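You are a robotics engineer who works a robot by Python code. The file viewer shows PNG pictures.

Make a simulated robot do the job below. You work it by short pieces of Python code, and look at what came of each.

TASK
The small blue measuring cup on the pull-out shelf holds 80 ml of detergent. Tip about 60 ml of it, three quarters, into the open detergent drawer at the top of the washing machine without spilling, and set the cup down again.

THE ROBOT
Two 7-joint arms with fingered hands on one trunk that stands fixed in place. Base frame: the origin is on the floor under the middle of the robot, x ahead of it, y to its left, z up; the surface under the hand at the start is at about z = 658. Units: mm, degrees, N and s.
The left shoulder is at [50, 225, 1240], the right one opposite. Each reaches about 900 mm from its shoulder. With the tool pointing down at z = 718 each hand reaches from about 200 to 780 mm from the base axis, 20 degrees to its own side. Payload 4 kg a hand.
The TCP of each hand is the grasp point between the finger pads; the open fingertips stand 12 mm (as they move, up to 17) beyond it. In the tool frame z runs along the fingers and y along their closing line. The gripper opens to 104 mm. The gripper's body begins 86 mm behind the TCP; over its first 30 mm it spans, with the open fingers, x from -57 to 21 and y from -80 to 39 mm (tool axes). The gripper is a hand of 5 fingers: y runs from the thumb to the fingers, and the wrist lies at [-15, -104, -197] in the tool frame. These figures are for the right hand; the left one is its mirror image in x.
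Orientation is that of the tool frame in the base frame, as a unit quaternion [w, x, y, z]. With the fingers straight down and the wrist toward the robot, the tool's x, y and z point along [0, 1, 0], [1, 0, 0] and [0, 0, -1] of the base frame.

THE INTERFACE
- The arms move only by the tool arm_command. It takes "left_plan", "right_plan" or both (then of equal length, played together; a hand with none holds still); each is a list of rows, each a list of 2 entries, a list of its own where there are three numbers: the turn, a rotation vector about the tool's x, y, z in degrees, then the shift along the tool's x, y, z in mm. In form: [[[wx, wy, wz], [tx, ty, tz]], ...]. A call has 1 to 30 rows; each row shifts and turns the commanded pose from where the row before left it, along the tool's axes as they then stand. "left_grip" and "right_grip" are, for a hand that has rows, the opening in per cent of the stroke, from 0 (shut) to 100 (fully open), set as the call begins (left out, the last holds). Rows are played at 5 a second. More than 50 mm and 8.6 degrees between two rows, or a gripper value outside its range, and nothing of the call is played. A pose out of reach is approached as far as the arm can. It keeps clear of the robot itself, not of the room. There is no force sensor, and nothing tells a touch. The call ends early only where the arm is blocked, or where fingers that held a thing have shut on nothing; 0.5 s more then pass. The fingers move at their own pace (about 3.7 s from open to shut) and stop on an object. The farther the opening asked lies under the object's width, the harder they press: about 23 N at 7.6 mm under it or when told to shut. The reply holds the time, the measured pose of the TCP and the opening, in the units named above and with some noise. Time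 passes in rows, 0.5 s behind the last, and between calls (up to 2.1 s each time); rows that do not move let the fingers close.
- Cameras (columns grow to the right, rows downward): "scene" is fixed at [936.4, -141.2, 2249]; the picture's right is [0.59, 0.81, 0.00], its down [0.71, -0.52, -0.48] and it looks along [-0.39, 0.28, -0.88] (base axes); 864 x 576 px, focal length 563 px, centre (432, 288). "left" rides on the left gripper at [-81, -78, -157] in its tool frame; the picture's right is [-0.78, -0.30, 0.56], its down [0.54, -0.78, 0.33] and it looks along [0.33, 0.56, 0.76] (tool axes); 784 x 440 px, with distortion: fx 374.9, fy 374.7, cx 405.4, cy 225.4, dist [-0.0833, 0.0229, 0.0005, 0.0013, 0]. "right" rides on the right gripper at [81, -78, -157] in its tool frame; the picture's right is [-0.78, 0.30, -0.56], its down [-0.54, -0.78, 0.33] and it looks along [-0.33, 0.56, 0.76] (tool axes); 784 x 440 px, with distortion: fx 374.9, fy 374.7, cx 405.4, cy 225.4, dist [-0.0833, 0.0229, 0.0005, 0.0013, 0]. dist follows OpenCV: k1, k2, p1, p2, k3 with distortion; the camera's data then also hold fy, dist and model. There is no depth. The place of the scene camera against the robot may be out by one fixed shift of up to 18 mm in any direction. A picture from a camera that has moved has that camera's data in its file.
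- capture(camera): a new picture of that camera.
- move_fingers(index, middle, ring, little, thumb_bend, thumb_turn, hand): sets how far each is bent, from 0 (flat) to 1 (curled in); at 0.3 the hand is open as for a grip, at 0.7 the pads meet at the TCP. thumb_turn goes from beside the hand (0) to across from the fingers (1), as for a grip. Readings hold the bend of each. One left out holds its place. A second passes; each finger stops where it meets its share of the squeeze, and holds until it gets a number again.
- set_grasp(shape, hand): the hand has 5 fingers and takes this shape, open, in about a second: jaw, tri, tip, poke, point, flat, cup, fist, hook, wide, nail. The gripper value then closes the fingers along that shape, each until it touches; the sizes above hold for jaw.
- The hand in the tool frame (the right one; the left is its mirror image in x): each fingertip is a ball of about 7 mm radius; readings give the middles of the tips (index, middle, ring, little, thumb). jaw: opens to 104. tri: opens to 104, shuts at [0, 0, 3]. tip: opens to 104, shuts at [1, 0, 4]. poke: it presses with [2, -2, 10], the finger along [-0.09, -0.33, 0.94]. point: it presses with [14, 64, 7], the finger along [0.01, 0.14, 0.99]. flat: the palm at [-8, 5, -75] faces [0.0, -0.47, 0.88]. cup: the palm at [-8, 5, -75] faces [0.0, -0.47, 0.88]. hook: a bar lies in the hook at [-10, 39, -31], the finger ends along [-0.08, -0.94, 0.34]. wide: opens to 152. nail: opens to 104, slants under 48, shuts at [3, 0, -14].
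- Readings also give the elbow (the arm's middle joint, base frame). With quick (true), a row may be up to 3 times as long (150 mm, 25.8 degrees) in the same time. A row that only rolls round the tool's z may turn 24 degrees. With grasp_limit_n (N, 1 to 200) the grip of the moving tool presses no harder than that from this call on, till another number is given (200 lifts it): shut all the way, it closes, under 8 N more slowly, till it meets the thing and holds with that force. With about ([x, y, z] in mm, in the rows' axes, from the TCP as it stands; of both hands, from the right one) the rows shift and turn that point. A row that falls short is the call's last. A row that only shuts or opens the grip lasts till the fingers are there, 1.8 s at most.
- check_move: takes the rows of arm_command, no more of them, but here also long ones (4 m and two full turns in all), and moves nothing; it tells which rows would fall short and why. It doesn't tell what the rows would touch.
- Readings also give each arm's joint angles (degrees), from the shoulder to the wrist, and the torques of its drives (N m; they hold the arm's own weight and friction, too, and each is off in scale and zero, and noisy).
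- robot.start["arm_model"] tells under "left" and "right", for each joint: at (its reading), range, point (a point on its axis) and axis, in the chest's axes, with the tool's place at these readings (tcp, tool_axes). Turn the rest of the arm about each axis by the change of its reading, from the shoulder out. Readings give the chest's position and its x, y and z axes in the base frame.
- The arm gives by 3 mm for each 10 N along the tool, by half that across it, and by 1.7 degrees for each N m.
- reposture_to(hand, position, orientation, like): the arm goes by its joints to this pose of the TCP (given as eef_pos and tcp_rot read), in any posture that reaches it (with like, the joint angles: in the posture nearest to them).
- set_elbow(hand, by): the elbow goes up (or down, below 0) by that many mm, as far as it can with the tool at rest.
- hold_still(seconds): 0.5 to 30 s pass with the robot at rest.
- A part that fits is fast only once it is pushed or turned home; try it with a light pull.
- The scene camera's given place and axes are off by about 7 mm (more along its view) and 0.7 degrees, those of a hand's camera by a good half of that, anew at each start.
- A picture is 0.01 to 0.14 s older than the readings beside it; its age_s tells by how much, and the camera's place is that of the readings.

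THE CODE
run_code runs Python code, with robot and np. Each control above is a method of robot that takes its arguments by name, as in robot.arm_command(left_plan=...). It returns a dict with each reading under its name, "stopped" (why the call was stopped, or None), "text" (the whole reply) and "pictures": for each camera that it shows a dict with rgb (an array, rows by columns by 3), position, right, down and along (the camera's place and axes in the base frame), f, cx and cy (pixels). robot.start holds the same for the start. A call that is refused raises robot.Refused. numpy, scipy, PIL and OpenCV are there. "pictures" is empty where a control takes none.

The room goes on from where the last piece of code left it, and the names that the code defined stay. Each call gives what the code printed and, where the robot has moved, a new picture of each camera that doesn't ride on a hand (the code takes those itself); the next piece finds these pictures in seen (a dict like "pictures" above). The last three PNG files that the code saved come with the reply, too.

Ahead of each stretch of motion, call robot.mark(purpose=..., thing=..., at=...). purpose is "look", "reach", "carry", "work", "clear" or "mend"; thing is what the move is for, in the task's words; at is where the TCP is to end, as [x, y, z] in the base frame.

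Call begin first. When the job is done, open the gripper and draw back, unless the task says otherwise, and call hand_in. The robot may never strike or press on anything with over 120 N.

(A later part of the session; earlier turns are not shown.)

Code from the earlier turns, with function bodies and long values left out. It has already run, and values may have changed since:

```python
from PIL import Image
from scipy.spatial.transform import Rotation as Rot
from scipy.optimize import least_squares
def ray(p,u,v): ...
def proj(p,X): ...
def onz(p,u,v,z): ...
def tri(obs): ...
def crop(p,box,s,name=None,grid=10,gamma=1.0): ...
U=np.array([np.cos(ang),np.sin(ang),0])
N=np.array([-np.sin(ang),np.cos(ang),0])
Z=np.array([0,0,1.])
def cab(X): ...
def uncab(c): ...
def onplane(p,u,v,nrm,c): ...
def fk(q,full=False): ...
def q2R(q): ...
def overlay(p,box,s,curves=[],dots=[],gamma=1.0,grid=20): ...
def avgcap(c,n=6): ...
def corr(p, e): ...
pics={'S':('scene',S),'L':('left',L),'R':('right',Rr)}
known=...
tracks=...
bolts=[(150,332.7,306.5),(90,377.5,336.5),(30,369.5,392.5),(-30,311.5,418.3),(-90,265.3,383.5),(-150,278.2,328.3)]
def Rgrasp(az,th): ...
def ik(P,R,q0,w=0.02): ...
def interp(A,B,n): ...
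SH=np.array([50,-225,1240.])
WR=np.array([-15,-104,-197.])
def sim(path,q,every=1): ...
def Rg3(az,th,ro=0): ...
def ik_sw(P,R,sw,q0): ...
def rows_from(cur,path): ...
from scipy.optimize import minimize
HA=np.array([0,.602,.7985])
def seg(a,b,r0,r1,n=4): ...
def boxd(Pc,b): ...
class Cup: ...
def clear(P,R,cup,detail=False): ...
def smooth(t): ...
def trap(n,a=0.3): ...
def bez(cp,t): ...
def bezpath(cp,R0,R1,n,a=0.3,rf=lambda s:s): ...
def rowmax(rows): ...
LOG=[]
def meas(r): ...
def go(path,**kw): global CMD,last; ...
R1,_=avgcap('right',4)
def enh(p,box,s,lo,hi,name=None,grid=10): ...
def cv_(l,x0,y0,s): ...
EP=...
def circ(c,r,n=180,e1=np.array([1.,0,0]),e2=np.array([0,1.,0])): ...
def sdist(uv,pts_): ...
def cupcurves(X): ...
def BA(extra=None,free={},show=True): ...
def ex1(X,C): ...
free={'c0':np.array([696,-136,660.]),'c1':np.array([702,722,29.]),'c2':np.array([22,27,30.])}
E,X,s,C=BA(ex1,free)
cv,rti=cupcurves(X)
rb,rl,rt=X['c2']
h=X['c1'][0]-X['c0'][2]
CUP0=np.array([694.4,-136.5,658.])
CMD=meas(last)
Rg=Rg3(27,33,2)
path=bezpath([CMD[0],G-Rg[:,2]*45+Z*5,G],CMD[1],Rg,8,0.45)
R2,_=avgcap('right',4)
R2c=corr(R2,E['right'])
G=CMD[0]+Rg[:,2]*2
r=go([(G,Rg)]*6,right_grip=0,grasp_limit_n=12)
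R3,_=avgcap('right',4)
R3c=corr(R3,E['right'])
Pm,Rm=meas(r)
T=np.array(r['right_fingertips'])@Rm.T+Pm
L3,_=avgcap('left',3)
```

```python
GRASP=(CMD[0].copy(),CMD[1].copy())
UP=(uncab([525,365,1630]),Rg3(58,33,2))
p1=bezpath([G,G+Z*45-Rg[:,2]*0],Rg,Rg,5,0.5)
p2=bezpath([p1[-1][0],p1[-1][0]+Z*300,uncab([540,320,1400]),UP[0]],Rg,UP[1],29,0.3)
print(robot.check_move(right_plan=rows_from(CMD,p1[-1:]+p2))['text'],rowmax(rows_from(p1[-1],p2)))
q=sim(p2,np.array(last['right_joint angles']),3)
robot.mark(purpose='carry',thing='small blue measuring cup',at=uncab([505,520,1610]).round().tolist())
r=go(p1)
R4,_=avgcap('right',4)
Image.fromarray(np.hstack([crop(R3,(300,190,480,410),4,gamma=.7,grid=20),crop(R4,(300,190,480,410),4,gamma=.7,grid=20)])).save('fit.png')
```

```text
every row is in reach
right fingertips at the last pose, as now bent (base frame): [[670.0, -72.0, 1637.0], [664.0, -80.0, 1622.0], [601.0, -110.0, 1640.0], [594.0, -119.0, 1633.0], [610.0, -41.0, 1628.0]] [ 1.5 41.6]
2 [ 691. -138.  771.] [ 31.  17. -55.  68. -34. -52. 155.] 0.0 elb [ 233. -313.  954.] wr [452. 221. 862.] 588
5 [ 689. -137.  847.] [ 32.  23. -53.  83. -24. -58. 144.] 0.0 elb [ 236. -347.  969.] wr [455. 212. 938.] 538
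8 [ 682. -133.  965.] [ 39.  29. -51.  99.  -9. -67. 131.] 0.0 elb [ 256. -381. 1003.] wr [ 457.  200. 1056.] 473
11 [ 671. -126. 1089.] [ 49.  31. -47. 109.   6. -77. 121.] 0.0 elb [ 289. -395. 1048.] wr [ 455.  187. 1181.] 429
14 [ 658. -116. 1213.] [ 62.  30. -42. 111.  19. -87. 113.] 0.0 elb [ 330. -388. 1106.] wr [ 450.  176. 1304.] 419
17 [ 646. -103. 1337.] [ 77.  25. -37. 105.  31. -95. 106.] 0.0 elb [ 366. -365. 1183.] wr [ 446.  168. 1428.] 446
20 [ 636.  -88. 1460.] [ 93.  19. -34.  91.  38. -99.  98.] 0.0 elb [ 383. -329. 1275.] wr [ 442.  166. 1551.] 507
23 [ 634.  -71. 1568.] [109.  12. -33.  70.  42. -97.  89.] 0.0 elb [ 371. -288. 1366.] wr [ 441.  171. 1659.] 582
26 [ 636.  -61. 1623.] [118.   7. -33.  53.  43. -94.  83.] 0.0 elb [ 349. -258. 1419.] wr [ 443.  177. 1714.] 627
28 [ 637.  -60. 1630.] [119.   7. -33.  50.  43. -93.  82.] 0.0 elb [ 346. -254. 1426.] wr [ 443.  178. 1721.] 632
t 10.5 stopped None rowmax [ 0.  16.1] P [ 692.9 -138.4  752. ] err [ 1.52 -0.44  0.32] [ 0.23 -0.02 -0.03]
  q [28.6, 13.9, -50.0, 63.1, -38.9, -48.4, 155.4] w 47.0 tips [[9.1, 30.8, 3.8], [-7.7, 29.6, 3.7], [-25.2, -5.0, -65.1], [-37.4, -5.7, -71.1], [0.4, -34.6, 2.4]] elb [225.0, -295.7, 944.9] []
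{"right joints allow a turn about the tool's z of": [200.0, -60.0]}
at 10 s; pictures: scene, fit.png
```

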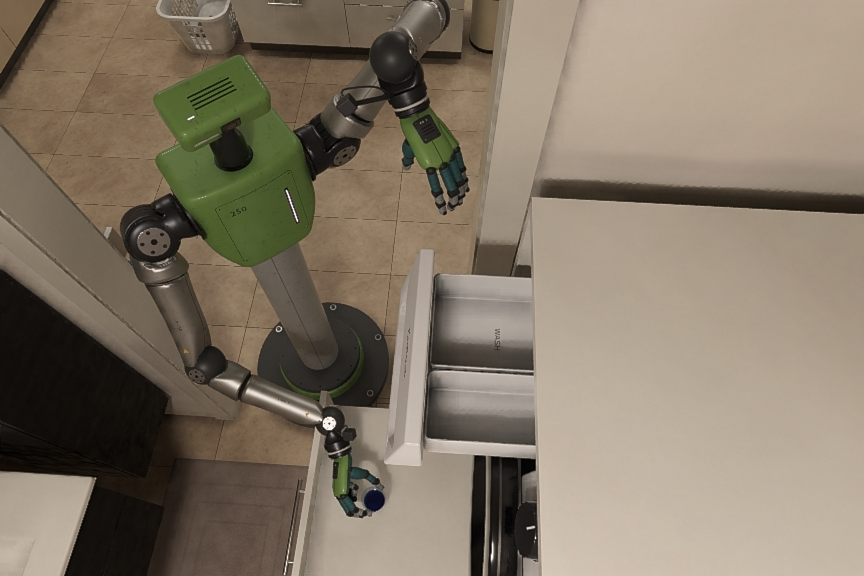

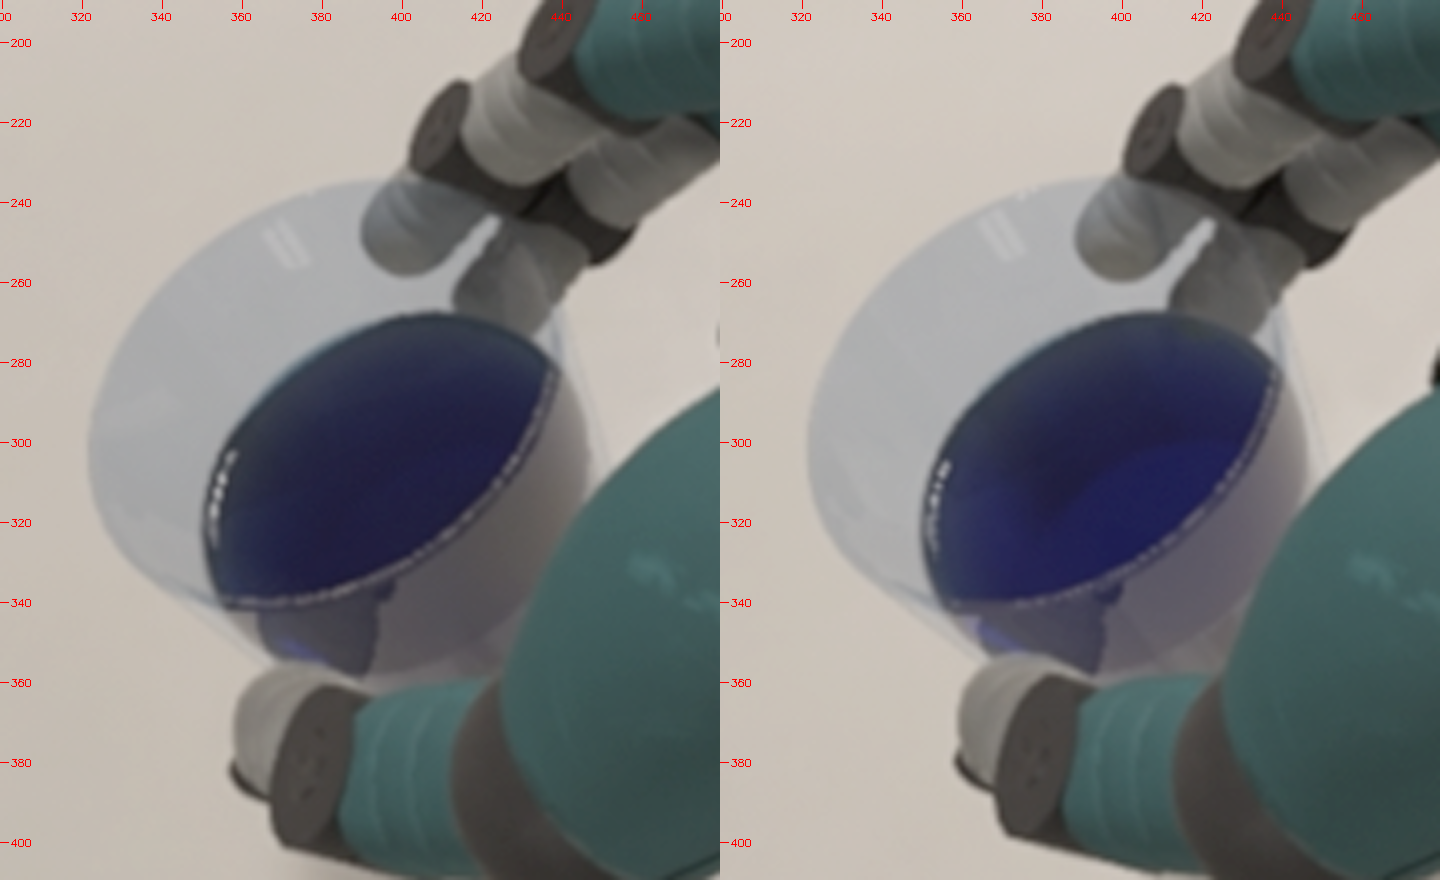

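```python
r=go(p2)
R5,_=avgcap('right',4);S5,_=avgcap('scene',4)
crop(R5,(0,0,784,440),2,'r1.png',grid=50)
crop(S5,(240,230,560,480),4,'s1.png',grid=20);
```

```text
t 16.5 stopped None rowmax [ 1.5 41.6] P [ 639.8  -61.8 1631.3] err [ 3.22 -1.72  1.3 ] [ 0.23  0.19 -0.32]
  q [120.6, 7.5, -35.6, 49.4, 45.8, -91.6, 82.7] w 46.7 tips [[9.1, 30.8, 3.8], [-7.7, 29.6, 3.7], [-25.0, -4.5, -66.0], [-37.4, -5.7, -71.1], [0.4, -34.6, 2.4]] elb [340.7, -259.8, 1430.8] []
{"right joints allow a turn about the tool's z of": [20.0, -110.0]}
at 17 s; pictures: scene, r1.png, s1.png
```

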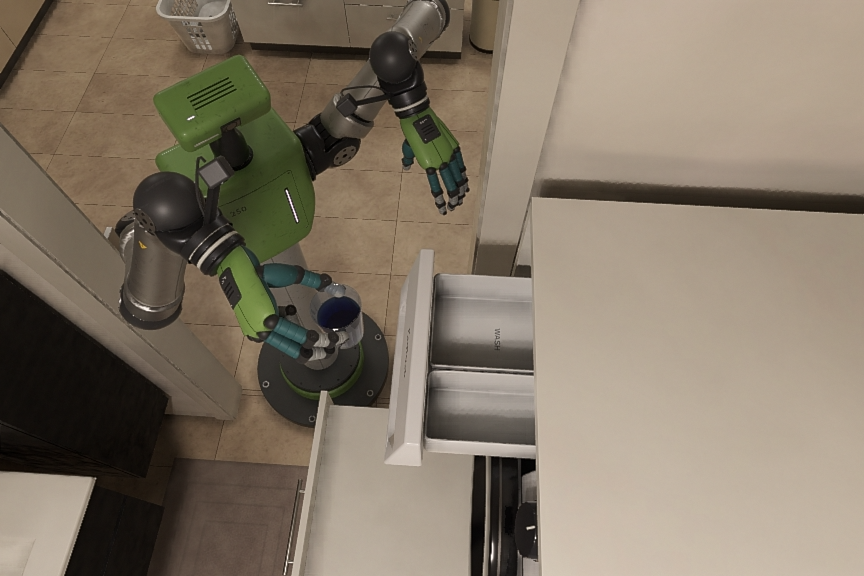

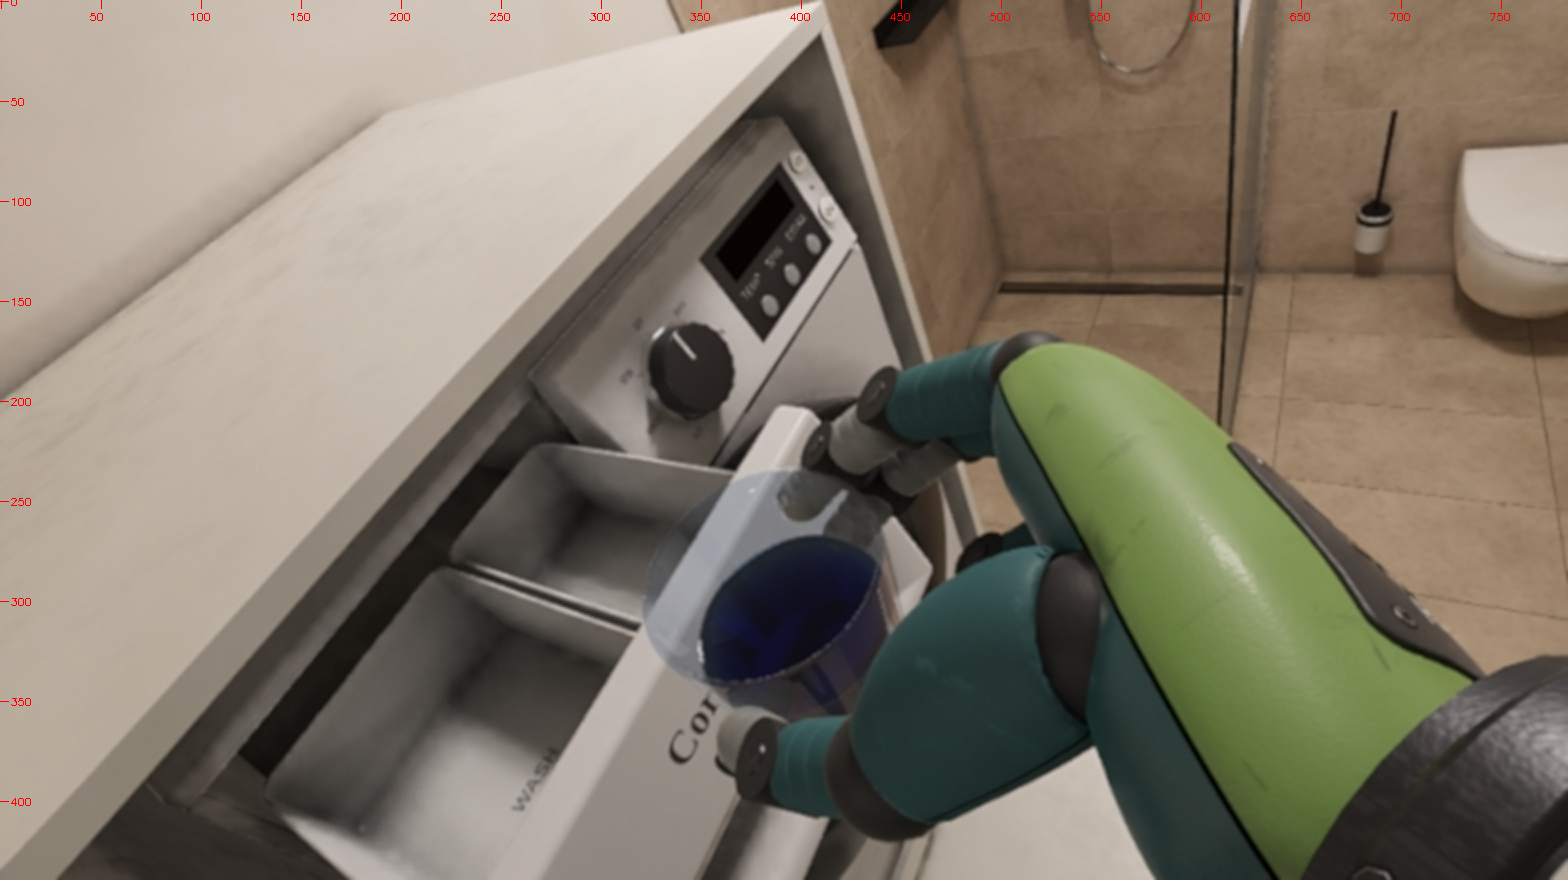

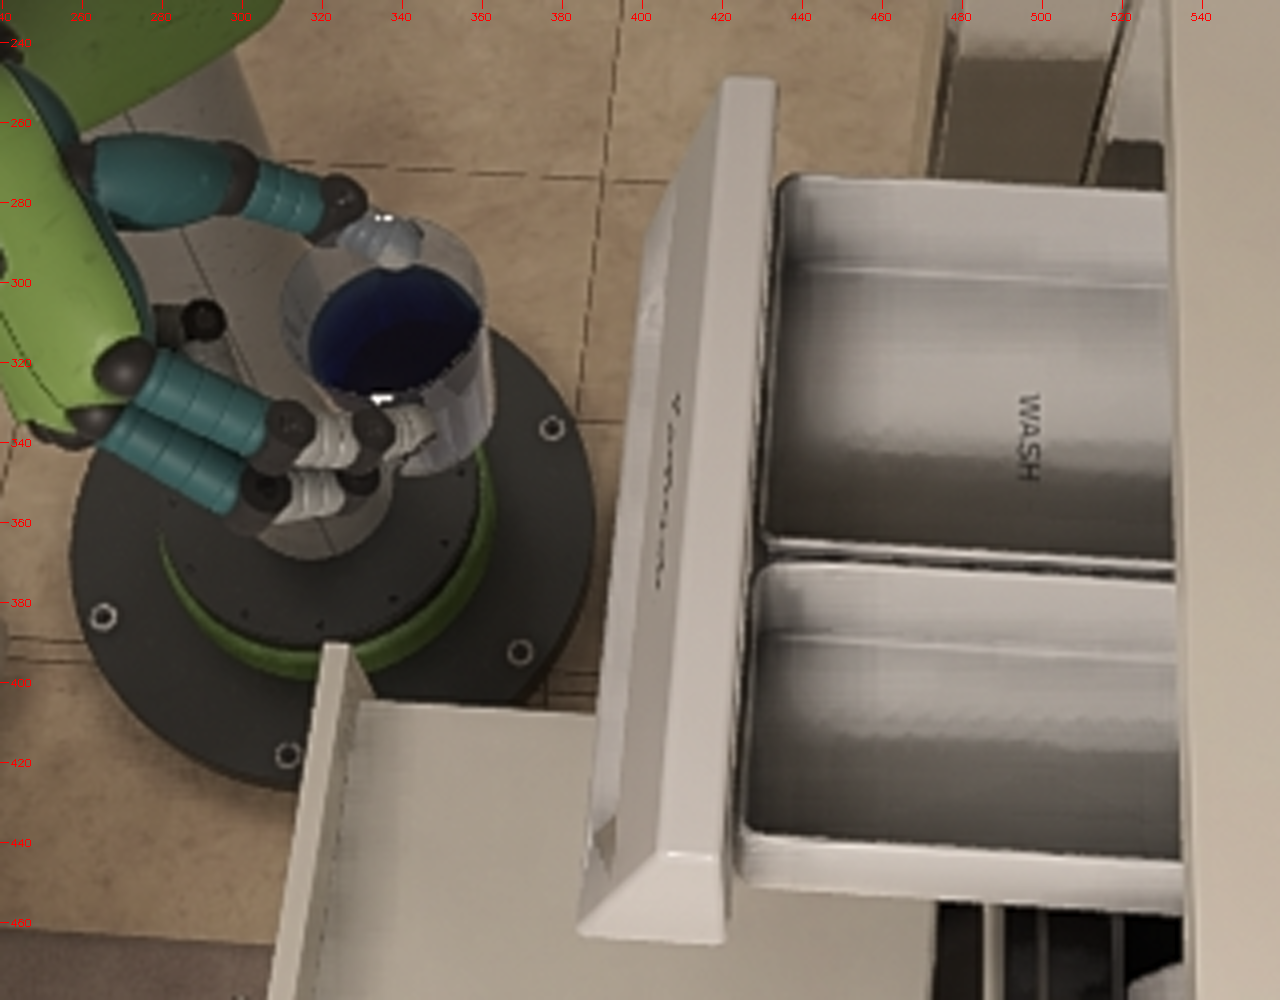

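```python
crop(R5,(110,140,480,440),5,'r1.png',grid=20,gamma=.7)
crop(S5,(295,270,375,355),12,'s1.png',grid=10,gamma=.7);
```

```text
at 17 s; pictures: r1.png, s1.png
```

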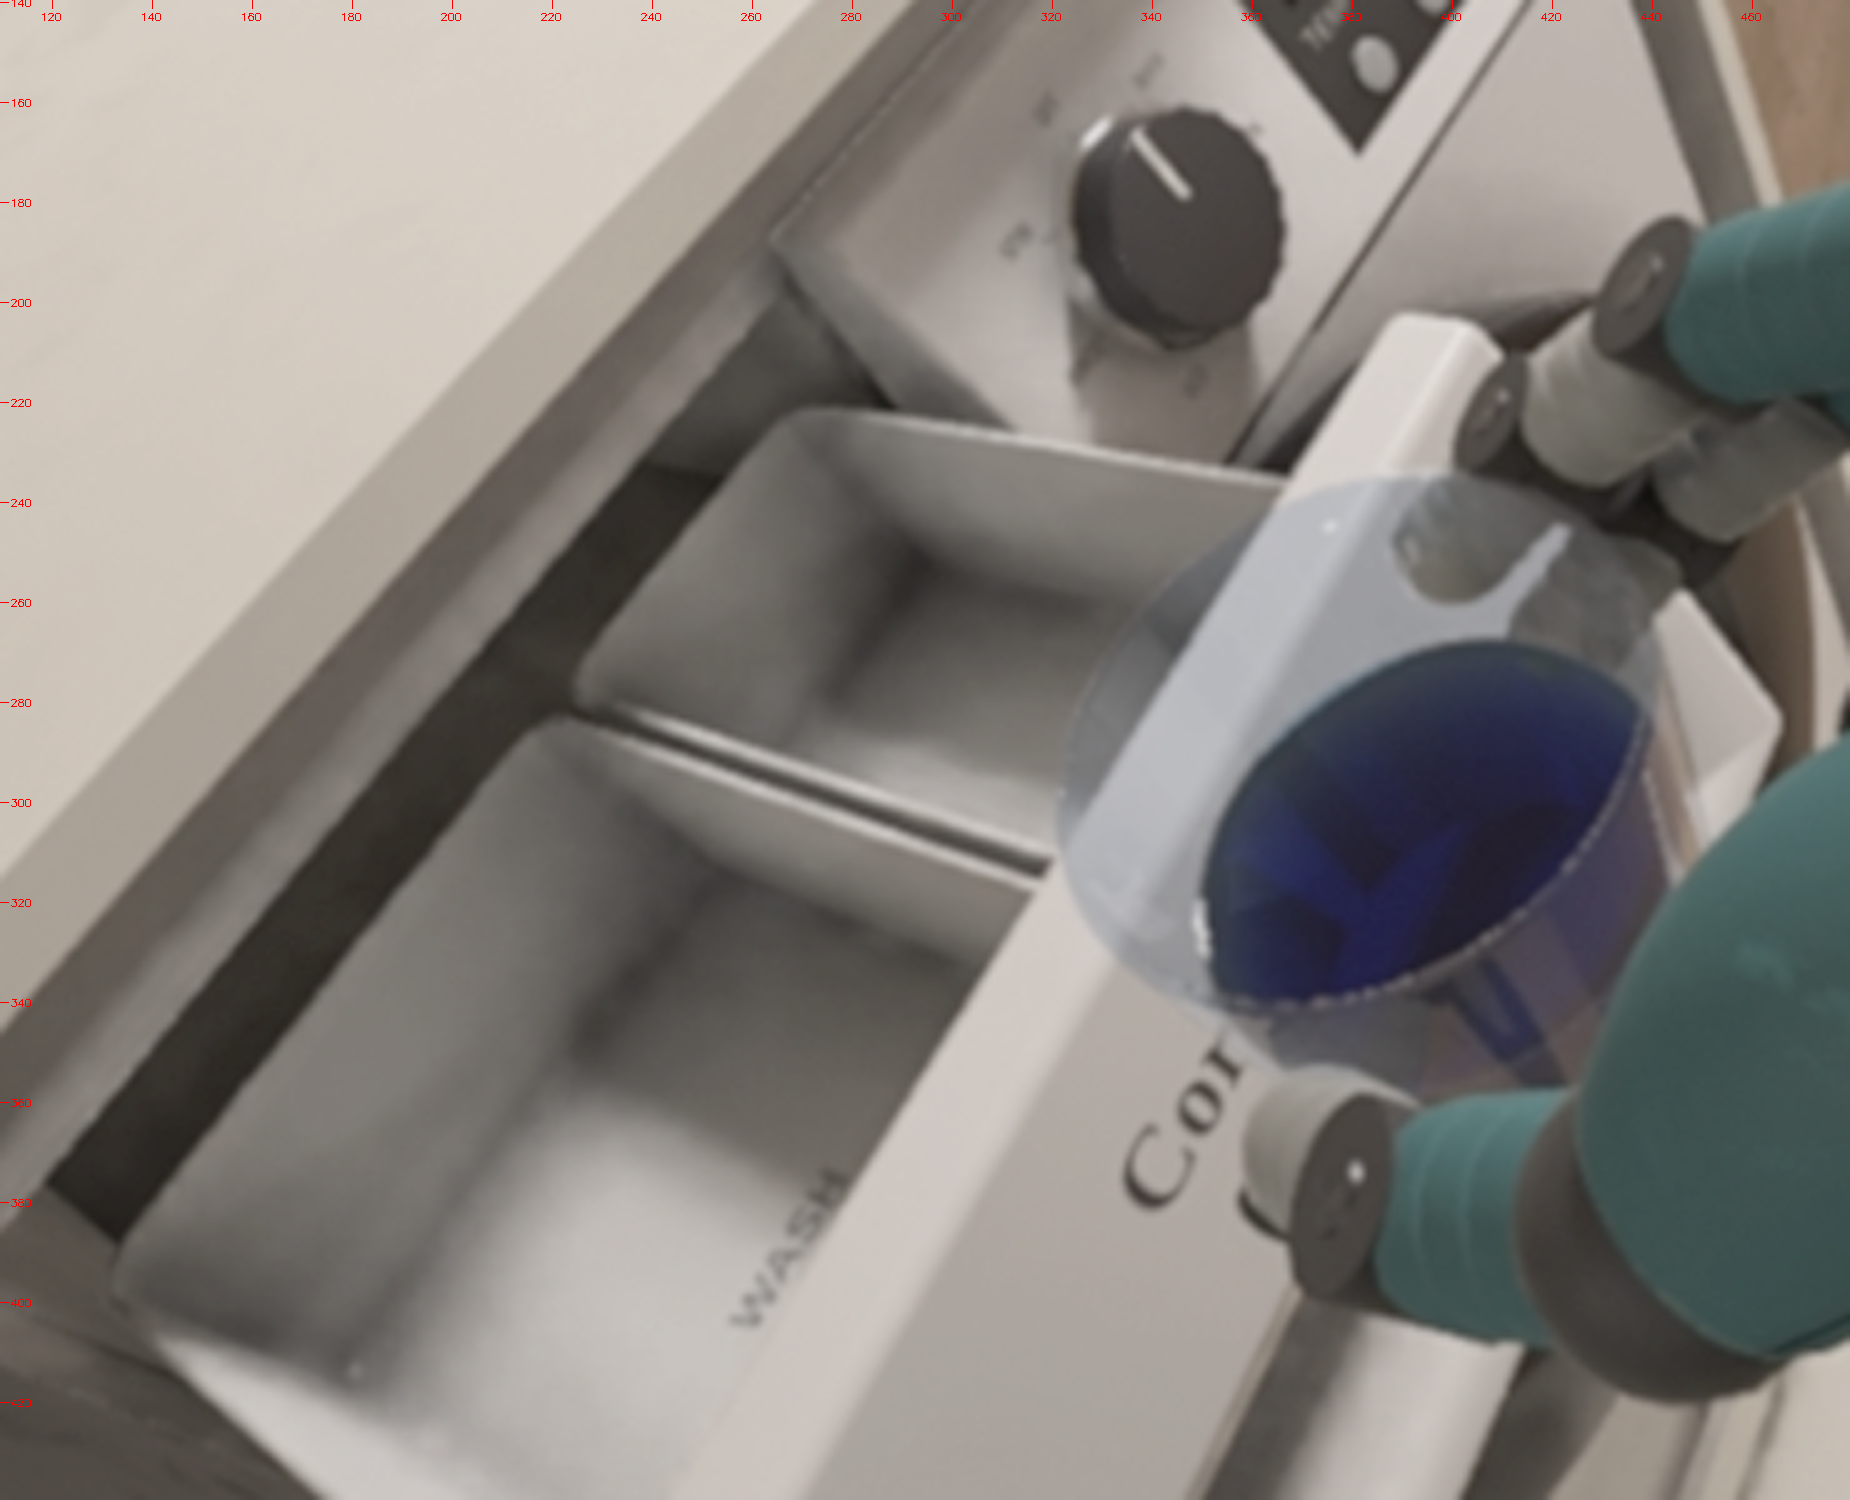

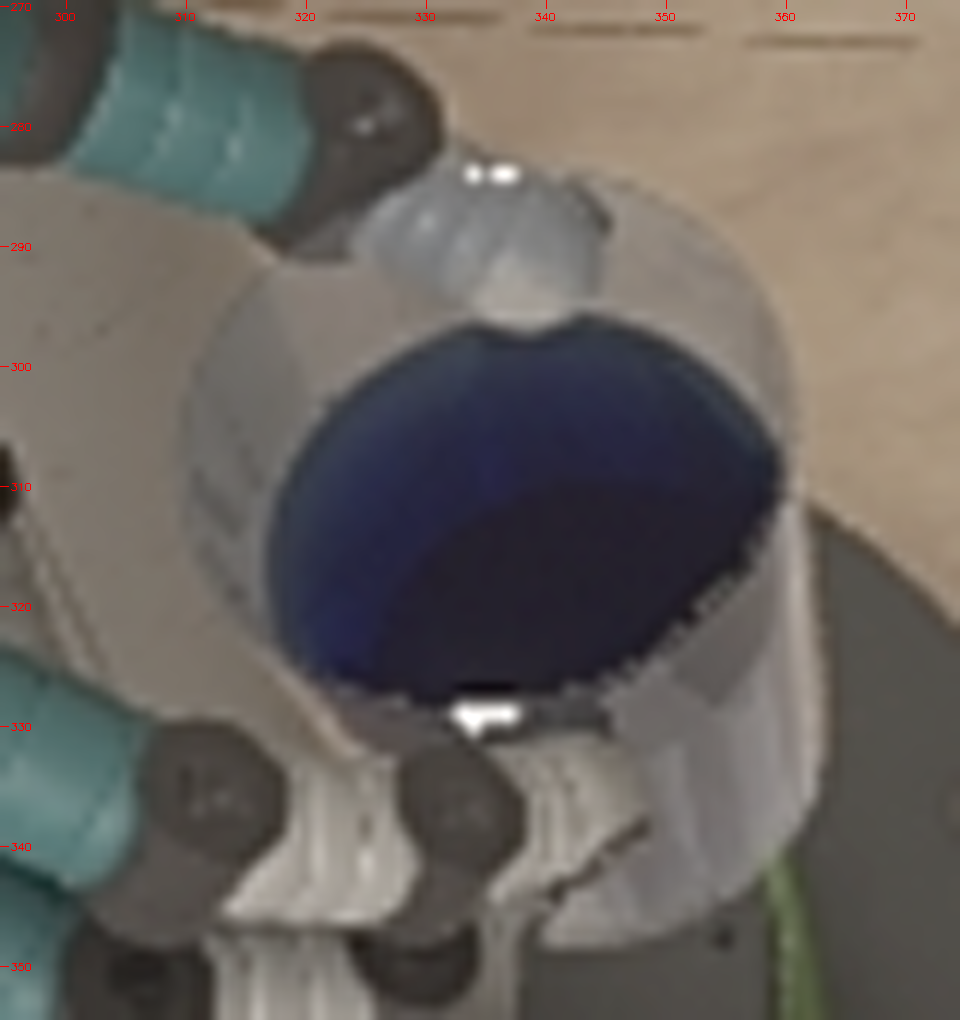

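```python
pics['R5']=('right',R5);pics['S5']=('scene',S5)
c5=lambda l:cv_(l,110,140,5)
tracks.update({'dpin':[('R5',389.5,202),('S',420,443.5)],'dpout':[('R5',403.5,203.5),('S',404,443)],'knob':[('R5',346.5,178.5),('S',526.3,528)],'wash':[('R5',267.5,389.5),('S',497,339)],'dpbot':[('R5',466,283.5),('S',384,462)]})
EP5={('R5','rim'):c5([(1058,820),(1085,705),(1150,600),(1240,525),(1330,487),(1420,475),(1520,490),(1652,650),(1075,910),(1130,975),(1200,1005)]),
('R5','rimin'):c5([(1635,730),(1590,830),(1500,920),(1400,975),(1280,1000)]),
('R5','liq'):c5([(1203,890),(1240,790),(1320,700),(1400,655),(1490,640),(1570,655),(1635,703),(1210,970)]),
('S5','rim'):cv_([(180,460),(215,330),(640,185),(740,260),(790,360),(800,430),(215,600)],295,270,12),
('S5','rimin'):cv_([(760,540),(680,630),(580,682),(400,700)],295,270,12),
('S5','liq'):cv_([(265,570),(300,450),(400,350),(640,325),(730,385),(778,460)],295,270,12),
('S5','boto'):cv_([(820,800),(750,895),(660,938),(570,948)],295,270,12)}
def cupgeo(X):
    cx,cy,zb=X['c0'];zl,zt,ri=X['c1'];rb,rl,rt=X['c2'];return dict(H=zt-zb,rb=rb,ri=rb+(rl-rb)*(zt-zb)/(zl-zb),rt=rt,d=zt-zl)
def curves(top,ax,g,d=None):
    ax=ax/np.linalg.norm(ax);e1=np.cross([0,1.,0],ax) if abs(ax[1])<.9 else np.cross([1.,0,0],ax);e1/=np.linalg.norm(e1);e2=np.cross(ax,e1)
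    d=g['d'] if d is None else d
    k=(g['ri']-g['rb'])/g['H'];er=circ([0,0,0],1,180,e1,e2)
    s=(d+g['ri']*er[:,2])/(ax[2]+k*er[:,2])   # depth along axis where wall meets level top_z-d
    s=np.clip(s,0,g['H'])
    liq=top-ax*s[:,None]+er*(g['ri']-k*s)[:,None]
    return {'rim':top+er*g['rt'],'rimin':top+er*(g['ri']+.2),'bot':top-ax*g['H']+er*g['rb'],'boto':top-ax*(g['H']+2)+er*(g['rb']+1.5),'liq':liq}
def linedist(p,P0_,dr,uvs):
    out=[]
    for u,v in uvs:
        o,d=ray(p,u,v);n=np.cross(d,dr);n/=np.linalg.norm(n);out.append((P0_-o)@n)
    return np.array(out)
def ex2(X,C):
    r=[ex1(X,C)];g=cupgeo(X)
    cvs=curves(X['top5'],np.array([X['ax5'][0],X['ax5'][1],100.]),g);r.append([X['ax5'][2]])
    r+=[sdist(proj(C[k],cvs[n]),p)[0]/.5 for (k,n),p in EP5.items()]
    ul,ud,ur=X['du'];zr,nb,nf=X['dz'];nt,zt,da=X['dt']
    Rz=Rot.from_euler('z',da,degrees=True).as_matrix();U2,N2=Rz@U,Rz@N
    for uu,a,b in ((ur,[(850,410),(1280,483)],[(430,438),(534,445)]),(ud,[(600,725),(1030,888)],[(435,365.5),(532,370.5)]),(ul,[(150,1340),(320,1497)],[(440,273.3),(530,277.3)])):
        P=uncab([uu,540,zr]);r+=[linedist(C['R5'],P,N2,c5(a)),linedist(C['S'],P,N2,b)]
    r+=[linedist(C['R5'],uncab([480,nb,zr]),U2,c5([(520,735),(130,1240)])),linedist(C['S'],uncab([480,nf,zr]),U2,[(434.5,280),(430.3,360)])]
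    r+=[linedist(C['R5'],uncab([500,nt,zt]),U2,c5([(0,880),(840,0)])),linedist(C['S'],uncab([500,nt,zt]),U2,[(531.3,196.3),(542.3,575)])]
    return np.concatenate(r)
free.update({'top5':CMD[0]+[2,5,20],'ax5':np.zeros(3),'du':np.array([406,545,642.]),'dz':np.array([1532,640,478.]),'dt':np.array([598,1634,0.])})
E,X,s,C=BA(ex2,free)
g=cupgeo(X);print(g)
def vol_up(d,g): 
    h=g['H']-d;r=g['rb']+(g['ri']-g['rb'])*h/g['H'];return np.pi*h/3*(g['rb']**2+g['rb']*r+r*r)/1000
print(vol_up(g['d'],g))
```

```text
cost 49.331870400988976 304 {'scene': array([-0.38,  0.4 ,  0.22, -0.62,  7.63, 11.39]), 'left': array([-0.15, -0.25, -0.25, -2.04,  0.39,  2.32]), 'right': array([ 0.14,  0.48, -0.43,  0.05, -3.98,  1.56])} [245.08  48.42 -11.34  -1.12  -0.26]
pin [370.35 -82.01 714.22] [335.81 176.4  714.22] [1.39 1.22 2.52]
pout [358.19 -96.19 714.16] [335.67 157.72 714.16] [1.4  1.22 2.69]
sfl [390.13 -95.51 660.98] [359.63 178.86 660.98] [1.42 1.5  5.53]
rtl [649.91 226.37 766.59] [350.28 592.39 766.59] [1.58 1.41 2.66]
rtr [1155.59 -194.94  766.52] [1008.46  596.99  766.52] [3.22 1.82 2.52]
rbl [653.41 227.49 702.85] [352.24 595.51 702.85] [2.15 2.23 6.26]
f1 [1016.77  -58.97  883.65] [814.67 611.24 883.65] [2.57 1.5  1.73]
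f2 [1120.73 -146.81  884.14] [950.77 611.25 884.14] [3.12 1.69 1.99]
f3 [1121.58 -147.99  781.52] [952.18 610.9  781.52] [3.63 1.71 2.46]
f4 [1018.14  -59.13  780.44] [815.82 612.01 780.44] [3.05 1.52 2.2 ]
rbr [1140.84 -187.56  717.13] [992.43 593.11 717.13] [4.12 1.84 2.99]
prin [ 900.74 -523.53  714.27] [1025.9   181.52  714.27] [2.43 2.64 2.52]
prout [ 889.45 -538.44  714.22] [1026.89  162.84  714.22] [2.38 2.7  2.52]
dpin [ 806.98  -61.85 1562.06] [ 656.29  473.63 1562.06] [1.1  0.92 1.79]
dpout [ 795.48  -75.22 1562.88] [ 656.14  456.   1562.88] [1.08 0.9  1.77]
knob [ 952.59  -10.33 1512.53] [ 734.26  606.97 1512.53] [1.37 1.17 2.31]
wash [ 729.2   136.11 1456.76] [ 469.11  574.63 1456.76] [1.11 1.49 2.47]
dpbot [ 774.27 -100.68 1439.13] [ 656.36  422.86 1439.13] [1.08 0.95 2.43]
c0 [ 694.66 -136.45  659.19] [618.65 344.15 659.19] [0.98 0.81 2.03]
c1 [702.99 727.55  28.42] [  67.33 1009.45   28.42] [1.61 1.52 0.24]
c2 [22.59 26.1  29.88] [ 0.4  34.52 29.88] [0.41 0.13 0.14]
top5 [ 639.47  -58.68 1653.22] [ 526.3   367.93 1653.22] [0.74 0.66 1.19]
ax5 [-1.36 -1.51 -0.  ] [-0.06 -2.03 -0.  ] [0.53 0.54 1.  ]
du [398.13 541.35 639.31] [-45.33 670.46 639.31] [1.37 1.   0.99]
dz [1522.84  672.27  477.46] [ 729.22 1496.4   477.46] [2.01 2.61 1.01]
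dt [ 602.35 1625.05    0.36] [-588.83 1630.      0.36] [1.35 1.75 0.17]
R_r [-0.03  0.03  0.  ] [-0.04  0.01  0.  ] [0.09 0.08 0.08]
R_t [ 0.67 -0.37 -0.29] [ 0.75  0.15 -0.29] [0.59 0.63 0.66]
R1_r [-0.  0. -0.] [-0. -0. -0.] [0.09 0.09 0.09]
R1_t [-0.52  0.18  0.24] [-0.52 -0.2   0.24] [0.63 0.65 0.67]
R5_r [ 0.04  0.01 -0.03] [ 0.03  0.03 -0.03] [0.09 0.09 0.09]
R5_t [-0.14 -0.03  0.1 ] [-0.09 -0.12  0.1 ] [0.6  0.68 0.67]
{'H': np.float64(68.36537149239678), 'rb': np.float64(22.588495303812028), 'ri': np.float64(28.075773208531164), 'rt': np.float64(29.877413125889998), 'd': np.float64(24.565813861239576)}
81.70300402854814
at 17 s; pictures: none, as the robot has not moved
```

```python
V80=vol_up(g['d'],g)
def vol(phi,d,g=g):
    # volume (ml) under the level d below the rim centre, tilt phi
    s=(np.arange(400)+.5)/400*g['H'];r=g['ri']-(g['ri']-g['rb'])*s/g['H'];p=np.radians(max(phi,.01))
    a=np.clip((d-s*np.cos(p))/np.sin(p)/r,-1,1)
    return float((r*r*(np.arccos(a)-a*np.sqrt(1-a*a))).mean()*g['H']/1000*80/V80)
def vcap(phi,head=0): return vol(phi,g['ri']*np.sin(np.radians(phi))-head)
for ph in (35,40,42,45,50,55,60,65,68,70,72,74,76,78,80): print(ph,[round(vcap(ph,h),1) for h in (0,1,2,3)])
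BOX={'panel':([380,445,1440],[657,476,1564]),'tub':([396,474,1450],[641,672,1524]),'top':([333,601,1605],[1030,1300,1626]),'mach':([333,610,1560],[1030,1300,1610]),'side':([330,595,740],[352,1300,1610]),'knob':([700,590,1470],[770,630,1550])}
HS=np.array(seg((0,-35,3),(3,-46,-22),8,12)+seg((3,-46,-22),(5,-50,-60),12,13)+seg((5,-50,-60),(3,-50,-105),16,20)
 +seg((9,31,4),(10,46,-35),8,10)+seg((10,46,-35),(12,28,-75),10,11)+seg((-8,30,4),(-11,50,-35),8,10)
 +seg((-26,0,-45),(-30,30,-30),9,10)+seg((-38,0,-55),(-46,28,-42),9,10)+seg((-46,28,-42),(-48,22,-80),10,11)
 +seg((-42,12,-85),(-38,-50,-125),17,20)+seg((5,12,-85),(2,-50,-125),17,20)
 +seg(WR,WR+80*HA,46,38)+[np.array([81,-78,-157,25.])])
# tool pose now, from the camera's data (less noisy) and the reading
cam2tool=np.mean([(p['position']-meas(r)[0])@meas(r)[1] for p,r in zip((R1,R2,R3,R4,R5),LOG)],0);print(cam2tool)
Pm,Rm=meas(last);Pn=R5['position']-Rm@cam2tool;print(Pm,Pn)
CMD=(Pn,Rm)
ax5=np.array([X['ax5'][0]*.7,X['ax5'][1]*.7,100]);ax5/=np.linalg.norm(ax5)
vt=Rm.T@ax5;topt=Rm.T@(X['top5']-Pn);print(vt,topt,GRASP[1].T@Z)
cup=Cup(topt-70*vt,vt,70,24.2,30)
for be in (25,32):
    for phi in (25,35,45,60,75):
        def po(x): return cup.pose(uncab(x[:3]),x[3],be,phi)
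        def con(x):
            P,R=po(x);return np.r_[clear(P,R,cup)-14,666-np.linalg.norm(P+R@WR-SH)]
        s_=minimize(lambda x:x[2]+0.03*((x[0]-465)**2+(x[1]-540)**2)+0.01*(x[3]-128)**2,[465,525,1610,125],constraints={'type':'ineq','fun':con},method='SLSQP')
        P,R=po(s_.x);print('  ',be,phi,s_.x.round(),s_.success,cab(P).round(),round(np.linalg.norm(P+R@WR-SH)),clear(P,R,cup,True))
```

```text
35 [91.6, 94.2, 96.8, 99.4]
40 [83.7, 86.5, 89.2, 91.9]
42 [80.3, 83.1, 85.9, 88.7]
45 [74.9, 77.8, 80.7, 83.6]
50 [64.8, 67.9, 71.0, 74.1]
55 [53.0, 56.3, 59.7, 63.1]
60 [40.7, 43.9, 47.2, 50.6]
65 [29.3, 32.3, 35.3, 38.5]
68 [23.1, 25.9, 28.8, 31.8]
70 [19.2, 21.9, 24.7, 27.6]
72 [15.6, 18.1, 20.8, 23.5]
74 [12.3, 14.6, 17.1, 19.7]
76 [9.2, 11.4, 13.7, 16.2]
78 [6.5, 8.4, 10.6, 12.9]
80 [4.1, 5.8, 7.7, 9.8]
[  81.88  -78.46 -156.87]
[ 639.8  -61.8 1631.3] [ 638.81  -62.28 1632.27]
[ 0.83  0.03 -0.55] [19.46 -0.74 -8.55] [ 0.84  0.03 -0.54]
   25 25 [ 446.  523. 1599.  130.] True [ 484.  514. 1594.] 666 {'panel': (14, 62), 'tub': (14, 50), 'top': (52, 88), 'mach': (61, 88), 'side': (116, 85), 'knob': (190, 57)}
   25 35 [ 461.  531. 1592.  127.] True [ 499.  520. 1594.] 666 {'panel': (15, 3), 'tub': (14, 50), 'top': (46, 88), 'mach': (55, 88), 'side': (125, 85), 'knob': (169, 56)}
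   25 45 [ 465.  540. 1583.  128.] True [ 502.  530. 1592.] 662 {'panel': (14, 5), 'tub': (14, 50), 'top': (36, 88), 'mach': (45, 88), 'side': (125, 85), 'knob': (160, 56)}
   25 60 [ 464.  551. 1575.  116.] True [ 495.  534. 1593.] 666 {'panel': (14, 8), 'tub': (21, 50), 'top': (29, 88), 'mach': (38, 88), 'side': (82, 48), 'knob': (164, 55)}
   25 75 [ 463.  549. 1575.  110.] True [ 487.  532. 1601.] 666 {'panel': (14, 8), 'tub': (35, 3), 'top': (30, 88), 'mach': (39, 88), 'side': (64, 48), 'knob': (173, 54)}
   32 25 [ 412.  524. 1599.  130.] True [ 450.  515. 1594.] 666 {'panel': (14, 62), 'tub': (14, 50), 'top': (52, 88), 'mach': (61, 88), 'side': (88, 86), 'knob': (222, 57)}
   32 35 [ 431.  528. 1593.  127.] True [ 468.  517. 1594.] 666 {'panel': (14, 62), 'tub': (15, 50), 'top': (49, 88), 'mach': (58, 88), 'side': (101, 86), 'knob': (199, 57)}
   32 45 [ 447.  528. 1591.  128.] True [ 484.  518. 1600.] 666 {'panel': (14, 62), 'tub': (22, 50), 'top': (47, 88), 'mach': (56, 88), 'side': (114, 85), 'knob': (182, 56)}
   32 60 [ 463.  547. 1574.  125.] True [ 496.  536. 1592.] 666 {'panel': (14, 6), 'tub': (20, 50), 'top': (30, 88), 'mach': (38, 88), 'side': (115, 48), 'knob': (161, 56)}
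   32 75 [ 465.  544. 1575.  122.] True [ 492.  533. 1602.] 658 {'panel': (14, 5), 'tub': (39, 50), 'top': (31, 88), 'mach': (40, 88), 'side': (103, 48), 'knob': (167, 54)}
at 17 s; pictures: none, as the robot has not moved
```

```python
from scipy.interpolate import PchipInterpolator as PC
def tilt(R,v=None): return np.degrees(np.arccos((R@(cup.v if v is None else v))[2]))
l0=cab(CMD[0]+CMD[1]@cup.lip(12));d0=CMD[1]@cup.dirn(12);az0=np.degrees(np.arctan2(d0[1],d0[0]));print(l0,az0)
K=np.array([[*l0,az0,12,0],[480,440,1646,135,12,9],[470,500,1630,132,14,20],[464,529,1606,129,20,29],[463,534,1596,128,23,34]])
ap=PC([0,.35,.65,.88,1],K)
def kp(k): return cup.pose(uncab(k[:3]),*k[3:])
pA=[kp(ap(s_)) for s_ in trap(14,.4)]
# blend out the small start difference
R00=kp(K[0])[1];rv=Rot.from_matrix(CMD[1]@R00.T).as_rotvec();print(np.degrees(rv))
pA=[(P,Rot.from_rotvec(rv*max(0,1-(i+1)/5)).as_matrix()@R) for i,(P,R) in enumerate(pA)]
KP=np.array([[463,534,1596,128,23,34],[463,540,1586,127,26,45],[463,543,1579,126,30,60],[463,544,1577,125,32,70],[463,544,1576,124,34,80]])
pp_=PC(KP[:,5],KP)
pB=[kp(pp_(34+35*s_)) for s_ in trap(22,.25)]
for P,R in pA+pB[1::3]+pB[-1:]: print(cab(P).round(),round(tilt(R),1),round(np.linalg.norm(P+R@WR-SH)),clear(P,R,cup,True))
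print(rowmax(rows_from(CMD,pA)),robot.check_move(right_plan=rows_from(CMD,pA+pB[1::2]+[kp(pp_(76))]))['text'])
q=sim(pA+pB,np.array(last['right_joint angles']),4)
```

```text
[ 496.38  370.07 1653.24] 135.7044565508918
[ 0.61 -0.54 -0.  ]
[ 528.  366. 1632.] 0.7 636 {'panel': (55, 53), 'tub': (100, 53), 'top': (204, 87), 'mach': (214, 70), 'side': (258, 69), 'knob': (259, 55)}
[ 527.  371. 1633.] 0.8 638 {'panel': (50, 53), 'tub': (96, 53), 'top': (199, 87), 'mach': (208, 70), 'side': (253, 69), 'knob': (255, 55)}
[ 524.  383. 1633.] 2.0 642 {'panel': (40, 53), 'tub': (87, 53), 'top': (187, 87), 'mach': (197, 70), 'side': (243, 69), 'knob': (247, 55)}
[ 521.  399. 1632.] 4.1 646 {'panel': (26, 53), 'tub': (75, 53), 'top': (170, 87), 'mach': (180, 70), 'side': (228, 86), 'knob': (237, 55)}
[ 517.  420. 1631.] 6.9 652 {'panel': (17, 52), 'tub': (64, 53), 'top': (150, 87), 'mach': (160, 70), 'side': (209, 85), 'knob': (224, 55)}
[ 513.  442. 1630.] 10.3 658 {'panel': (13, 50), 'tub': (55, 52), 'top': (128, 87), 'mach': (138, 70), 'side': (190, 85), 'knob': (211, 56)}
[ 510.  465. 1627.] 14.2 664 {'panel': (9, 50), 'tub': (49, 50), 'top': (104, 87), 'mach': (115, 70), 'side': (171, 85), 'knob': (197, 56)}
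[ 508.  486. 1623.] 18.5 669 {'panel': (6, 64), 'tub': (44, 50), 'top': (83, 87), 'mach': (95, 70), 'side': (154, 85), 'knob': (186, 56)}
[ 505.  502. 1617.] 22.7 671 {'panel': (6, 62), 'tub': (37, 50), 'top': (65, 87), 'mach': (77, 87), 'side': (141, 85), 'knob': (178, 56)}
[ 502.  515. 1608.] 26.8 672 {'panel': (14, 61), 'tub': (28, 50), 'top': (52, 87), 'mach': (62, 87), 'side': (132, 85), 'knob': (172, 56)}
[ 501.  520. 1602.] 30.1 671 {'panel': (19, 61), 'tub': (22, 50), 'top': (46, 87), 'mach': (55, 87), 'side': (128, 85), 'knob': (169, 56)}
[ 501.  523. 1599.] 32.5 670 {'panel': (21, 62), 'tub': (19, 50), 'top': (44, 88), 'mach': (53, 87), 'side': (126, 85), 'knob': (168, 56)}
[ 500.  523. 1597.] 33.8 669 {'panel': (21, 3), 'tub': (17, 50), 'top': (43, 88), 'mach': (52, 88), 'side': (126, 85), 'knob': (167, 56)}
[ 500.  523. 1597.] 34.0 669 {'panel': (21, 3), 'tub': (17, 50), 'top': (43, 88), 'mach': (52, 88), 'side': (126, 85), 'knob': (167, 56)}
[ 500.  524. 1597.] 34.7 669 {'panel': (20, 3), 'tub': (17, 50), 'top': (42, 88), 'mach': (51, 88), 'side': (125, 85), 'knob': (167, 56)}
[ 500.  526. 1595.] 39.2 667 {'panel': (19, 5), 'tub': (16, 50), 'top': (39, 88), 'mach': (48, 88), 'side': (124, 85), 'knob': (164, 56)}
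[ 499.  529. 1594.] 45.4 665 {'panel': (16, 5), 'tub': (17, 50), 'top': (36, 88), 'mach': (45, 88), 'side': (123, 85), 'knob': (162, 56)}
[ 498.  531. 1595.] 51.5 663 {'panel': (15, 5), 'tub': (19, 50), 'top': (34, 88), 'mach': (43, 88), 'side': (122, 85), 'knob': (161, 56)}
[ 497.  532. 1596.] 57.6 662 {'panel': (14, 5), 'tub': (23, 50), 'top': (33, 88), 'mach': (42, 88), 'side': (122, 85), 'knob': (162, 56)}
[ 495.  533. 1598.] 63.8 661 {'panel': (14, 5), 'tub': (29, 50), 'top': (32, 88), 'mach': (40, 88), 'side': (117, 48), 'knob': (163, 55)}
[ 493.  534. 1600.] 68.3 660 {'panel': (14, 5), 'tub': (33, 50), 'top': (31, 88), 'mach': (40, 88), 'side': (113, 48), 'knob': (165, 55)}
[ 493.  534. 1601.] 69.0 660 {'panel': (14, 5), 'tub': (34, 50), 'top': (31, 88), 'mach': (40, 88), 'side': (113, 48), 'knob': (165, 55)}
[ 4.4 23.3] every row is in reach
right fingertips at the last pose, as now bent (base frame): [[737.0, 106.0, 1623.0], [738.0, 90.0, 1624.0], [664.0, 64.0, 1638.0], [661.0, 52.0, 1641.0], [702.0, 87.0, 1572.0]]
3 [ 655.  -31. 1632.] [122.   3. -38.  44.  44. -87.  80.] 0.0 elb [ 338. -232. 1440.] wr [ 431.  214. 1721.] 646
7 [ 701.   43. 1623.] [125.  -8. -45.  29.  37. -72.  75.] 0.0 elb [ 324. -162. 1449.] wr [ 394.  306. 1692.] 669
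11 [ 720.   76. 1599.] [123. -11. -49.  28.  35. -64.  65.] 0.0 elb [ 330. -144. 1435.] wr [ 383.  342. 1660.] 670
15 [ 720.   77. 1597.] [122. -11. -49.  29.  34. -64.  64.] 0.0 elb [ 332. -146. 1433.] wr [ 382.  343. 1657.] 669
19 [ 722.   80. 1595.] [121. -10. -51.  31.  33. -63.  60.] 0.0 elb [ 335. -148. 1428.] wr [ 378.  348. 1649.] 666
23 [ 723.   83. 1595.] [121. -10. -53.  33.  33. -61.  55.] 0.0 elb [ 338. -150. 1426.] wr [ 373.  352. 1644.] 664
27 [ 723.   86. 1596.] [121. -10. -55.  34.  32. -59.  49.] 0.0 elb [ 338. -151. 1425.] wr [ 367.  355. 1640.] 662
31 [ 722.   88. 1599.] [121.  -9. -58.  35.  31. -58.  44.] 0.0 elb [ 338. -151. 1425.] wr [ 360.  358. 1636.] 660
35 [ 721.   90. 1601.] [121.  -9. -59.  36.  30. -57.  42.] 0.0 elb [ 338. -151. 1426.] wr [ 356.  360. 1634.] 660
at 17 s; pictures: scene
```

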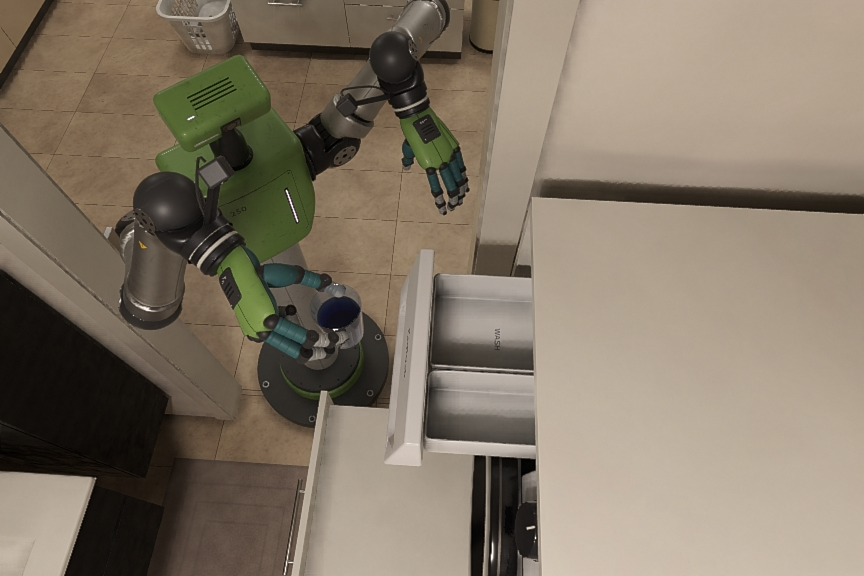

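```python
l0=cab(CMD[0]+CMD[1]@cup.lip(-5));d0=CMD[1]@cup.dirn(-5);az0=np.degrees(np.arctan2(d0[1],d0[0]))
K=np.array([[*l0,az0,-5,0],[479,438,1657,150,-5,10],[468,502,1641,143,0,21],[464,530,1610,132,16,29],[463,534,1597,128,23,34]])
ap=PC([0,.35,.65,.88,1],K)
pA=[kp(ap(s_)) for s_ in trap(14,.4)]
R00=kp(K[0])[1];rv=Rot.from_matrix(CMD[1]@R00.T).as_rotvec()
pA=[(P,Rot.from_rotvec(rv*max(0,1-(i+1)/5)).as_matrix()@R) for i,(P,R) in enumerate(pA)]
cl=[round(clear(P,R,cup).min()) for P,R in pA];wd=[round(np.linalg.norm(P+R@WR-SH)) for P,R in pA]
ck=robot.check_move(right_plan=rows_from(CMD,pA))['text'];print(cl,wd,ck)
if min(cl)>=15 and max(wd)<=673 and ck.startswith('every'):
    r=go(pA)
    R6,_=avgcap('right',4);S6,_=avgcap('scene',4);L6,_=avgcap('left',2)
    crop(R6,(0,0,784,440),2,'r1.png',grid=50)
    crop(S6,(340,210,560,400),6,'s1.png',grid=20);
```

```text
[55, 49, 39, 29, 26, 25, 22, 19, 20, 21, 22, 21, 19, 18] [636, 639, 642, 647, 653, 659, 664, 668, 669, 670, 670, 670, 670, 669] every row is in reach
right fingertips at the last pose, as now bent (base frame): [[745.0, 76.0, 1615.0], [744.0, 62.0, 1605.0], [674.0, 29.0, 1622.0], [670.0, 18.0, 1617.0], [694.0, 91.0, 1576.0]]
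t 19.6 stopped None rowmax [ 5.4 24.8] P [ 720.1   79.1 1598.2] err [0.19 2.4  0.28] [-0.03 -0.27  0.38]
  q [128.4, -7.0, -76.3, 29.8, 59.8, -58.6, 70.0] w 46.8 tips [[9.1, 30.8, 3.8], [-9.7, 28.3, 4.8], [-25.0, -4.5, -66.0], [-37.4, -5.7, -71.1], [1.1, -36.3, 2.4]] elb [317.6, -163.8, 1454.9] []
{"right joints allow a turn about the tool's z of": [10.0, -60.0]}
at 20 s; pictures: scene, r1.png, s1.png
```

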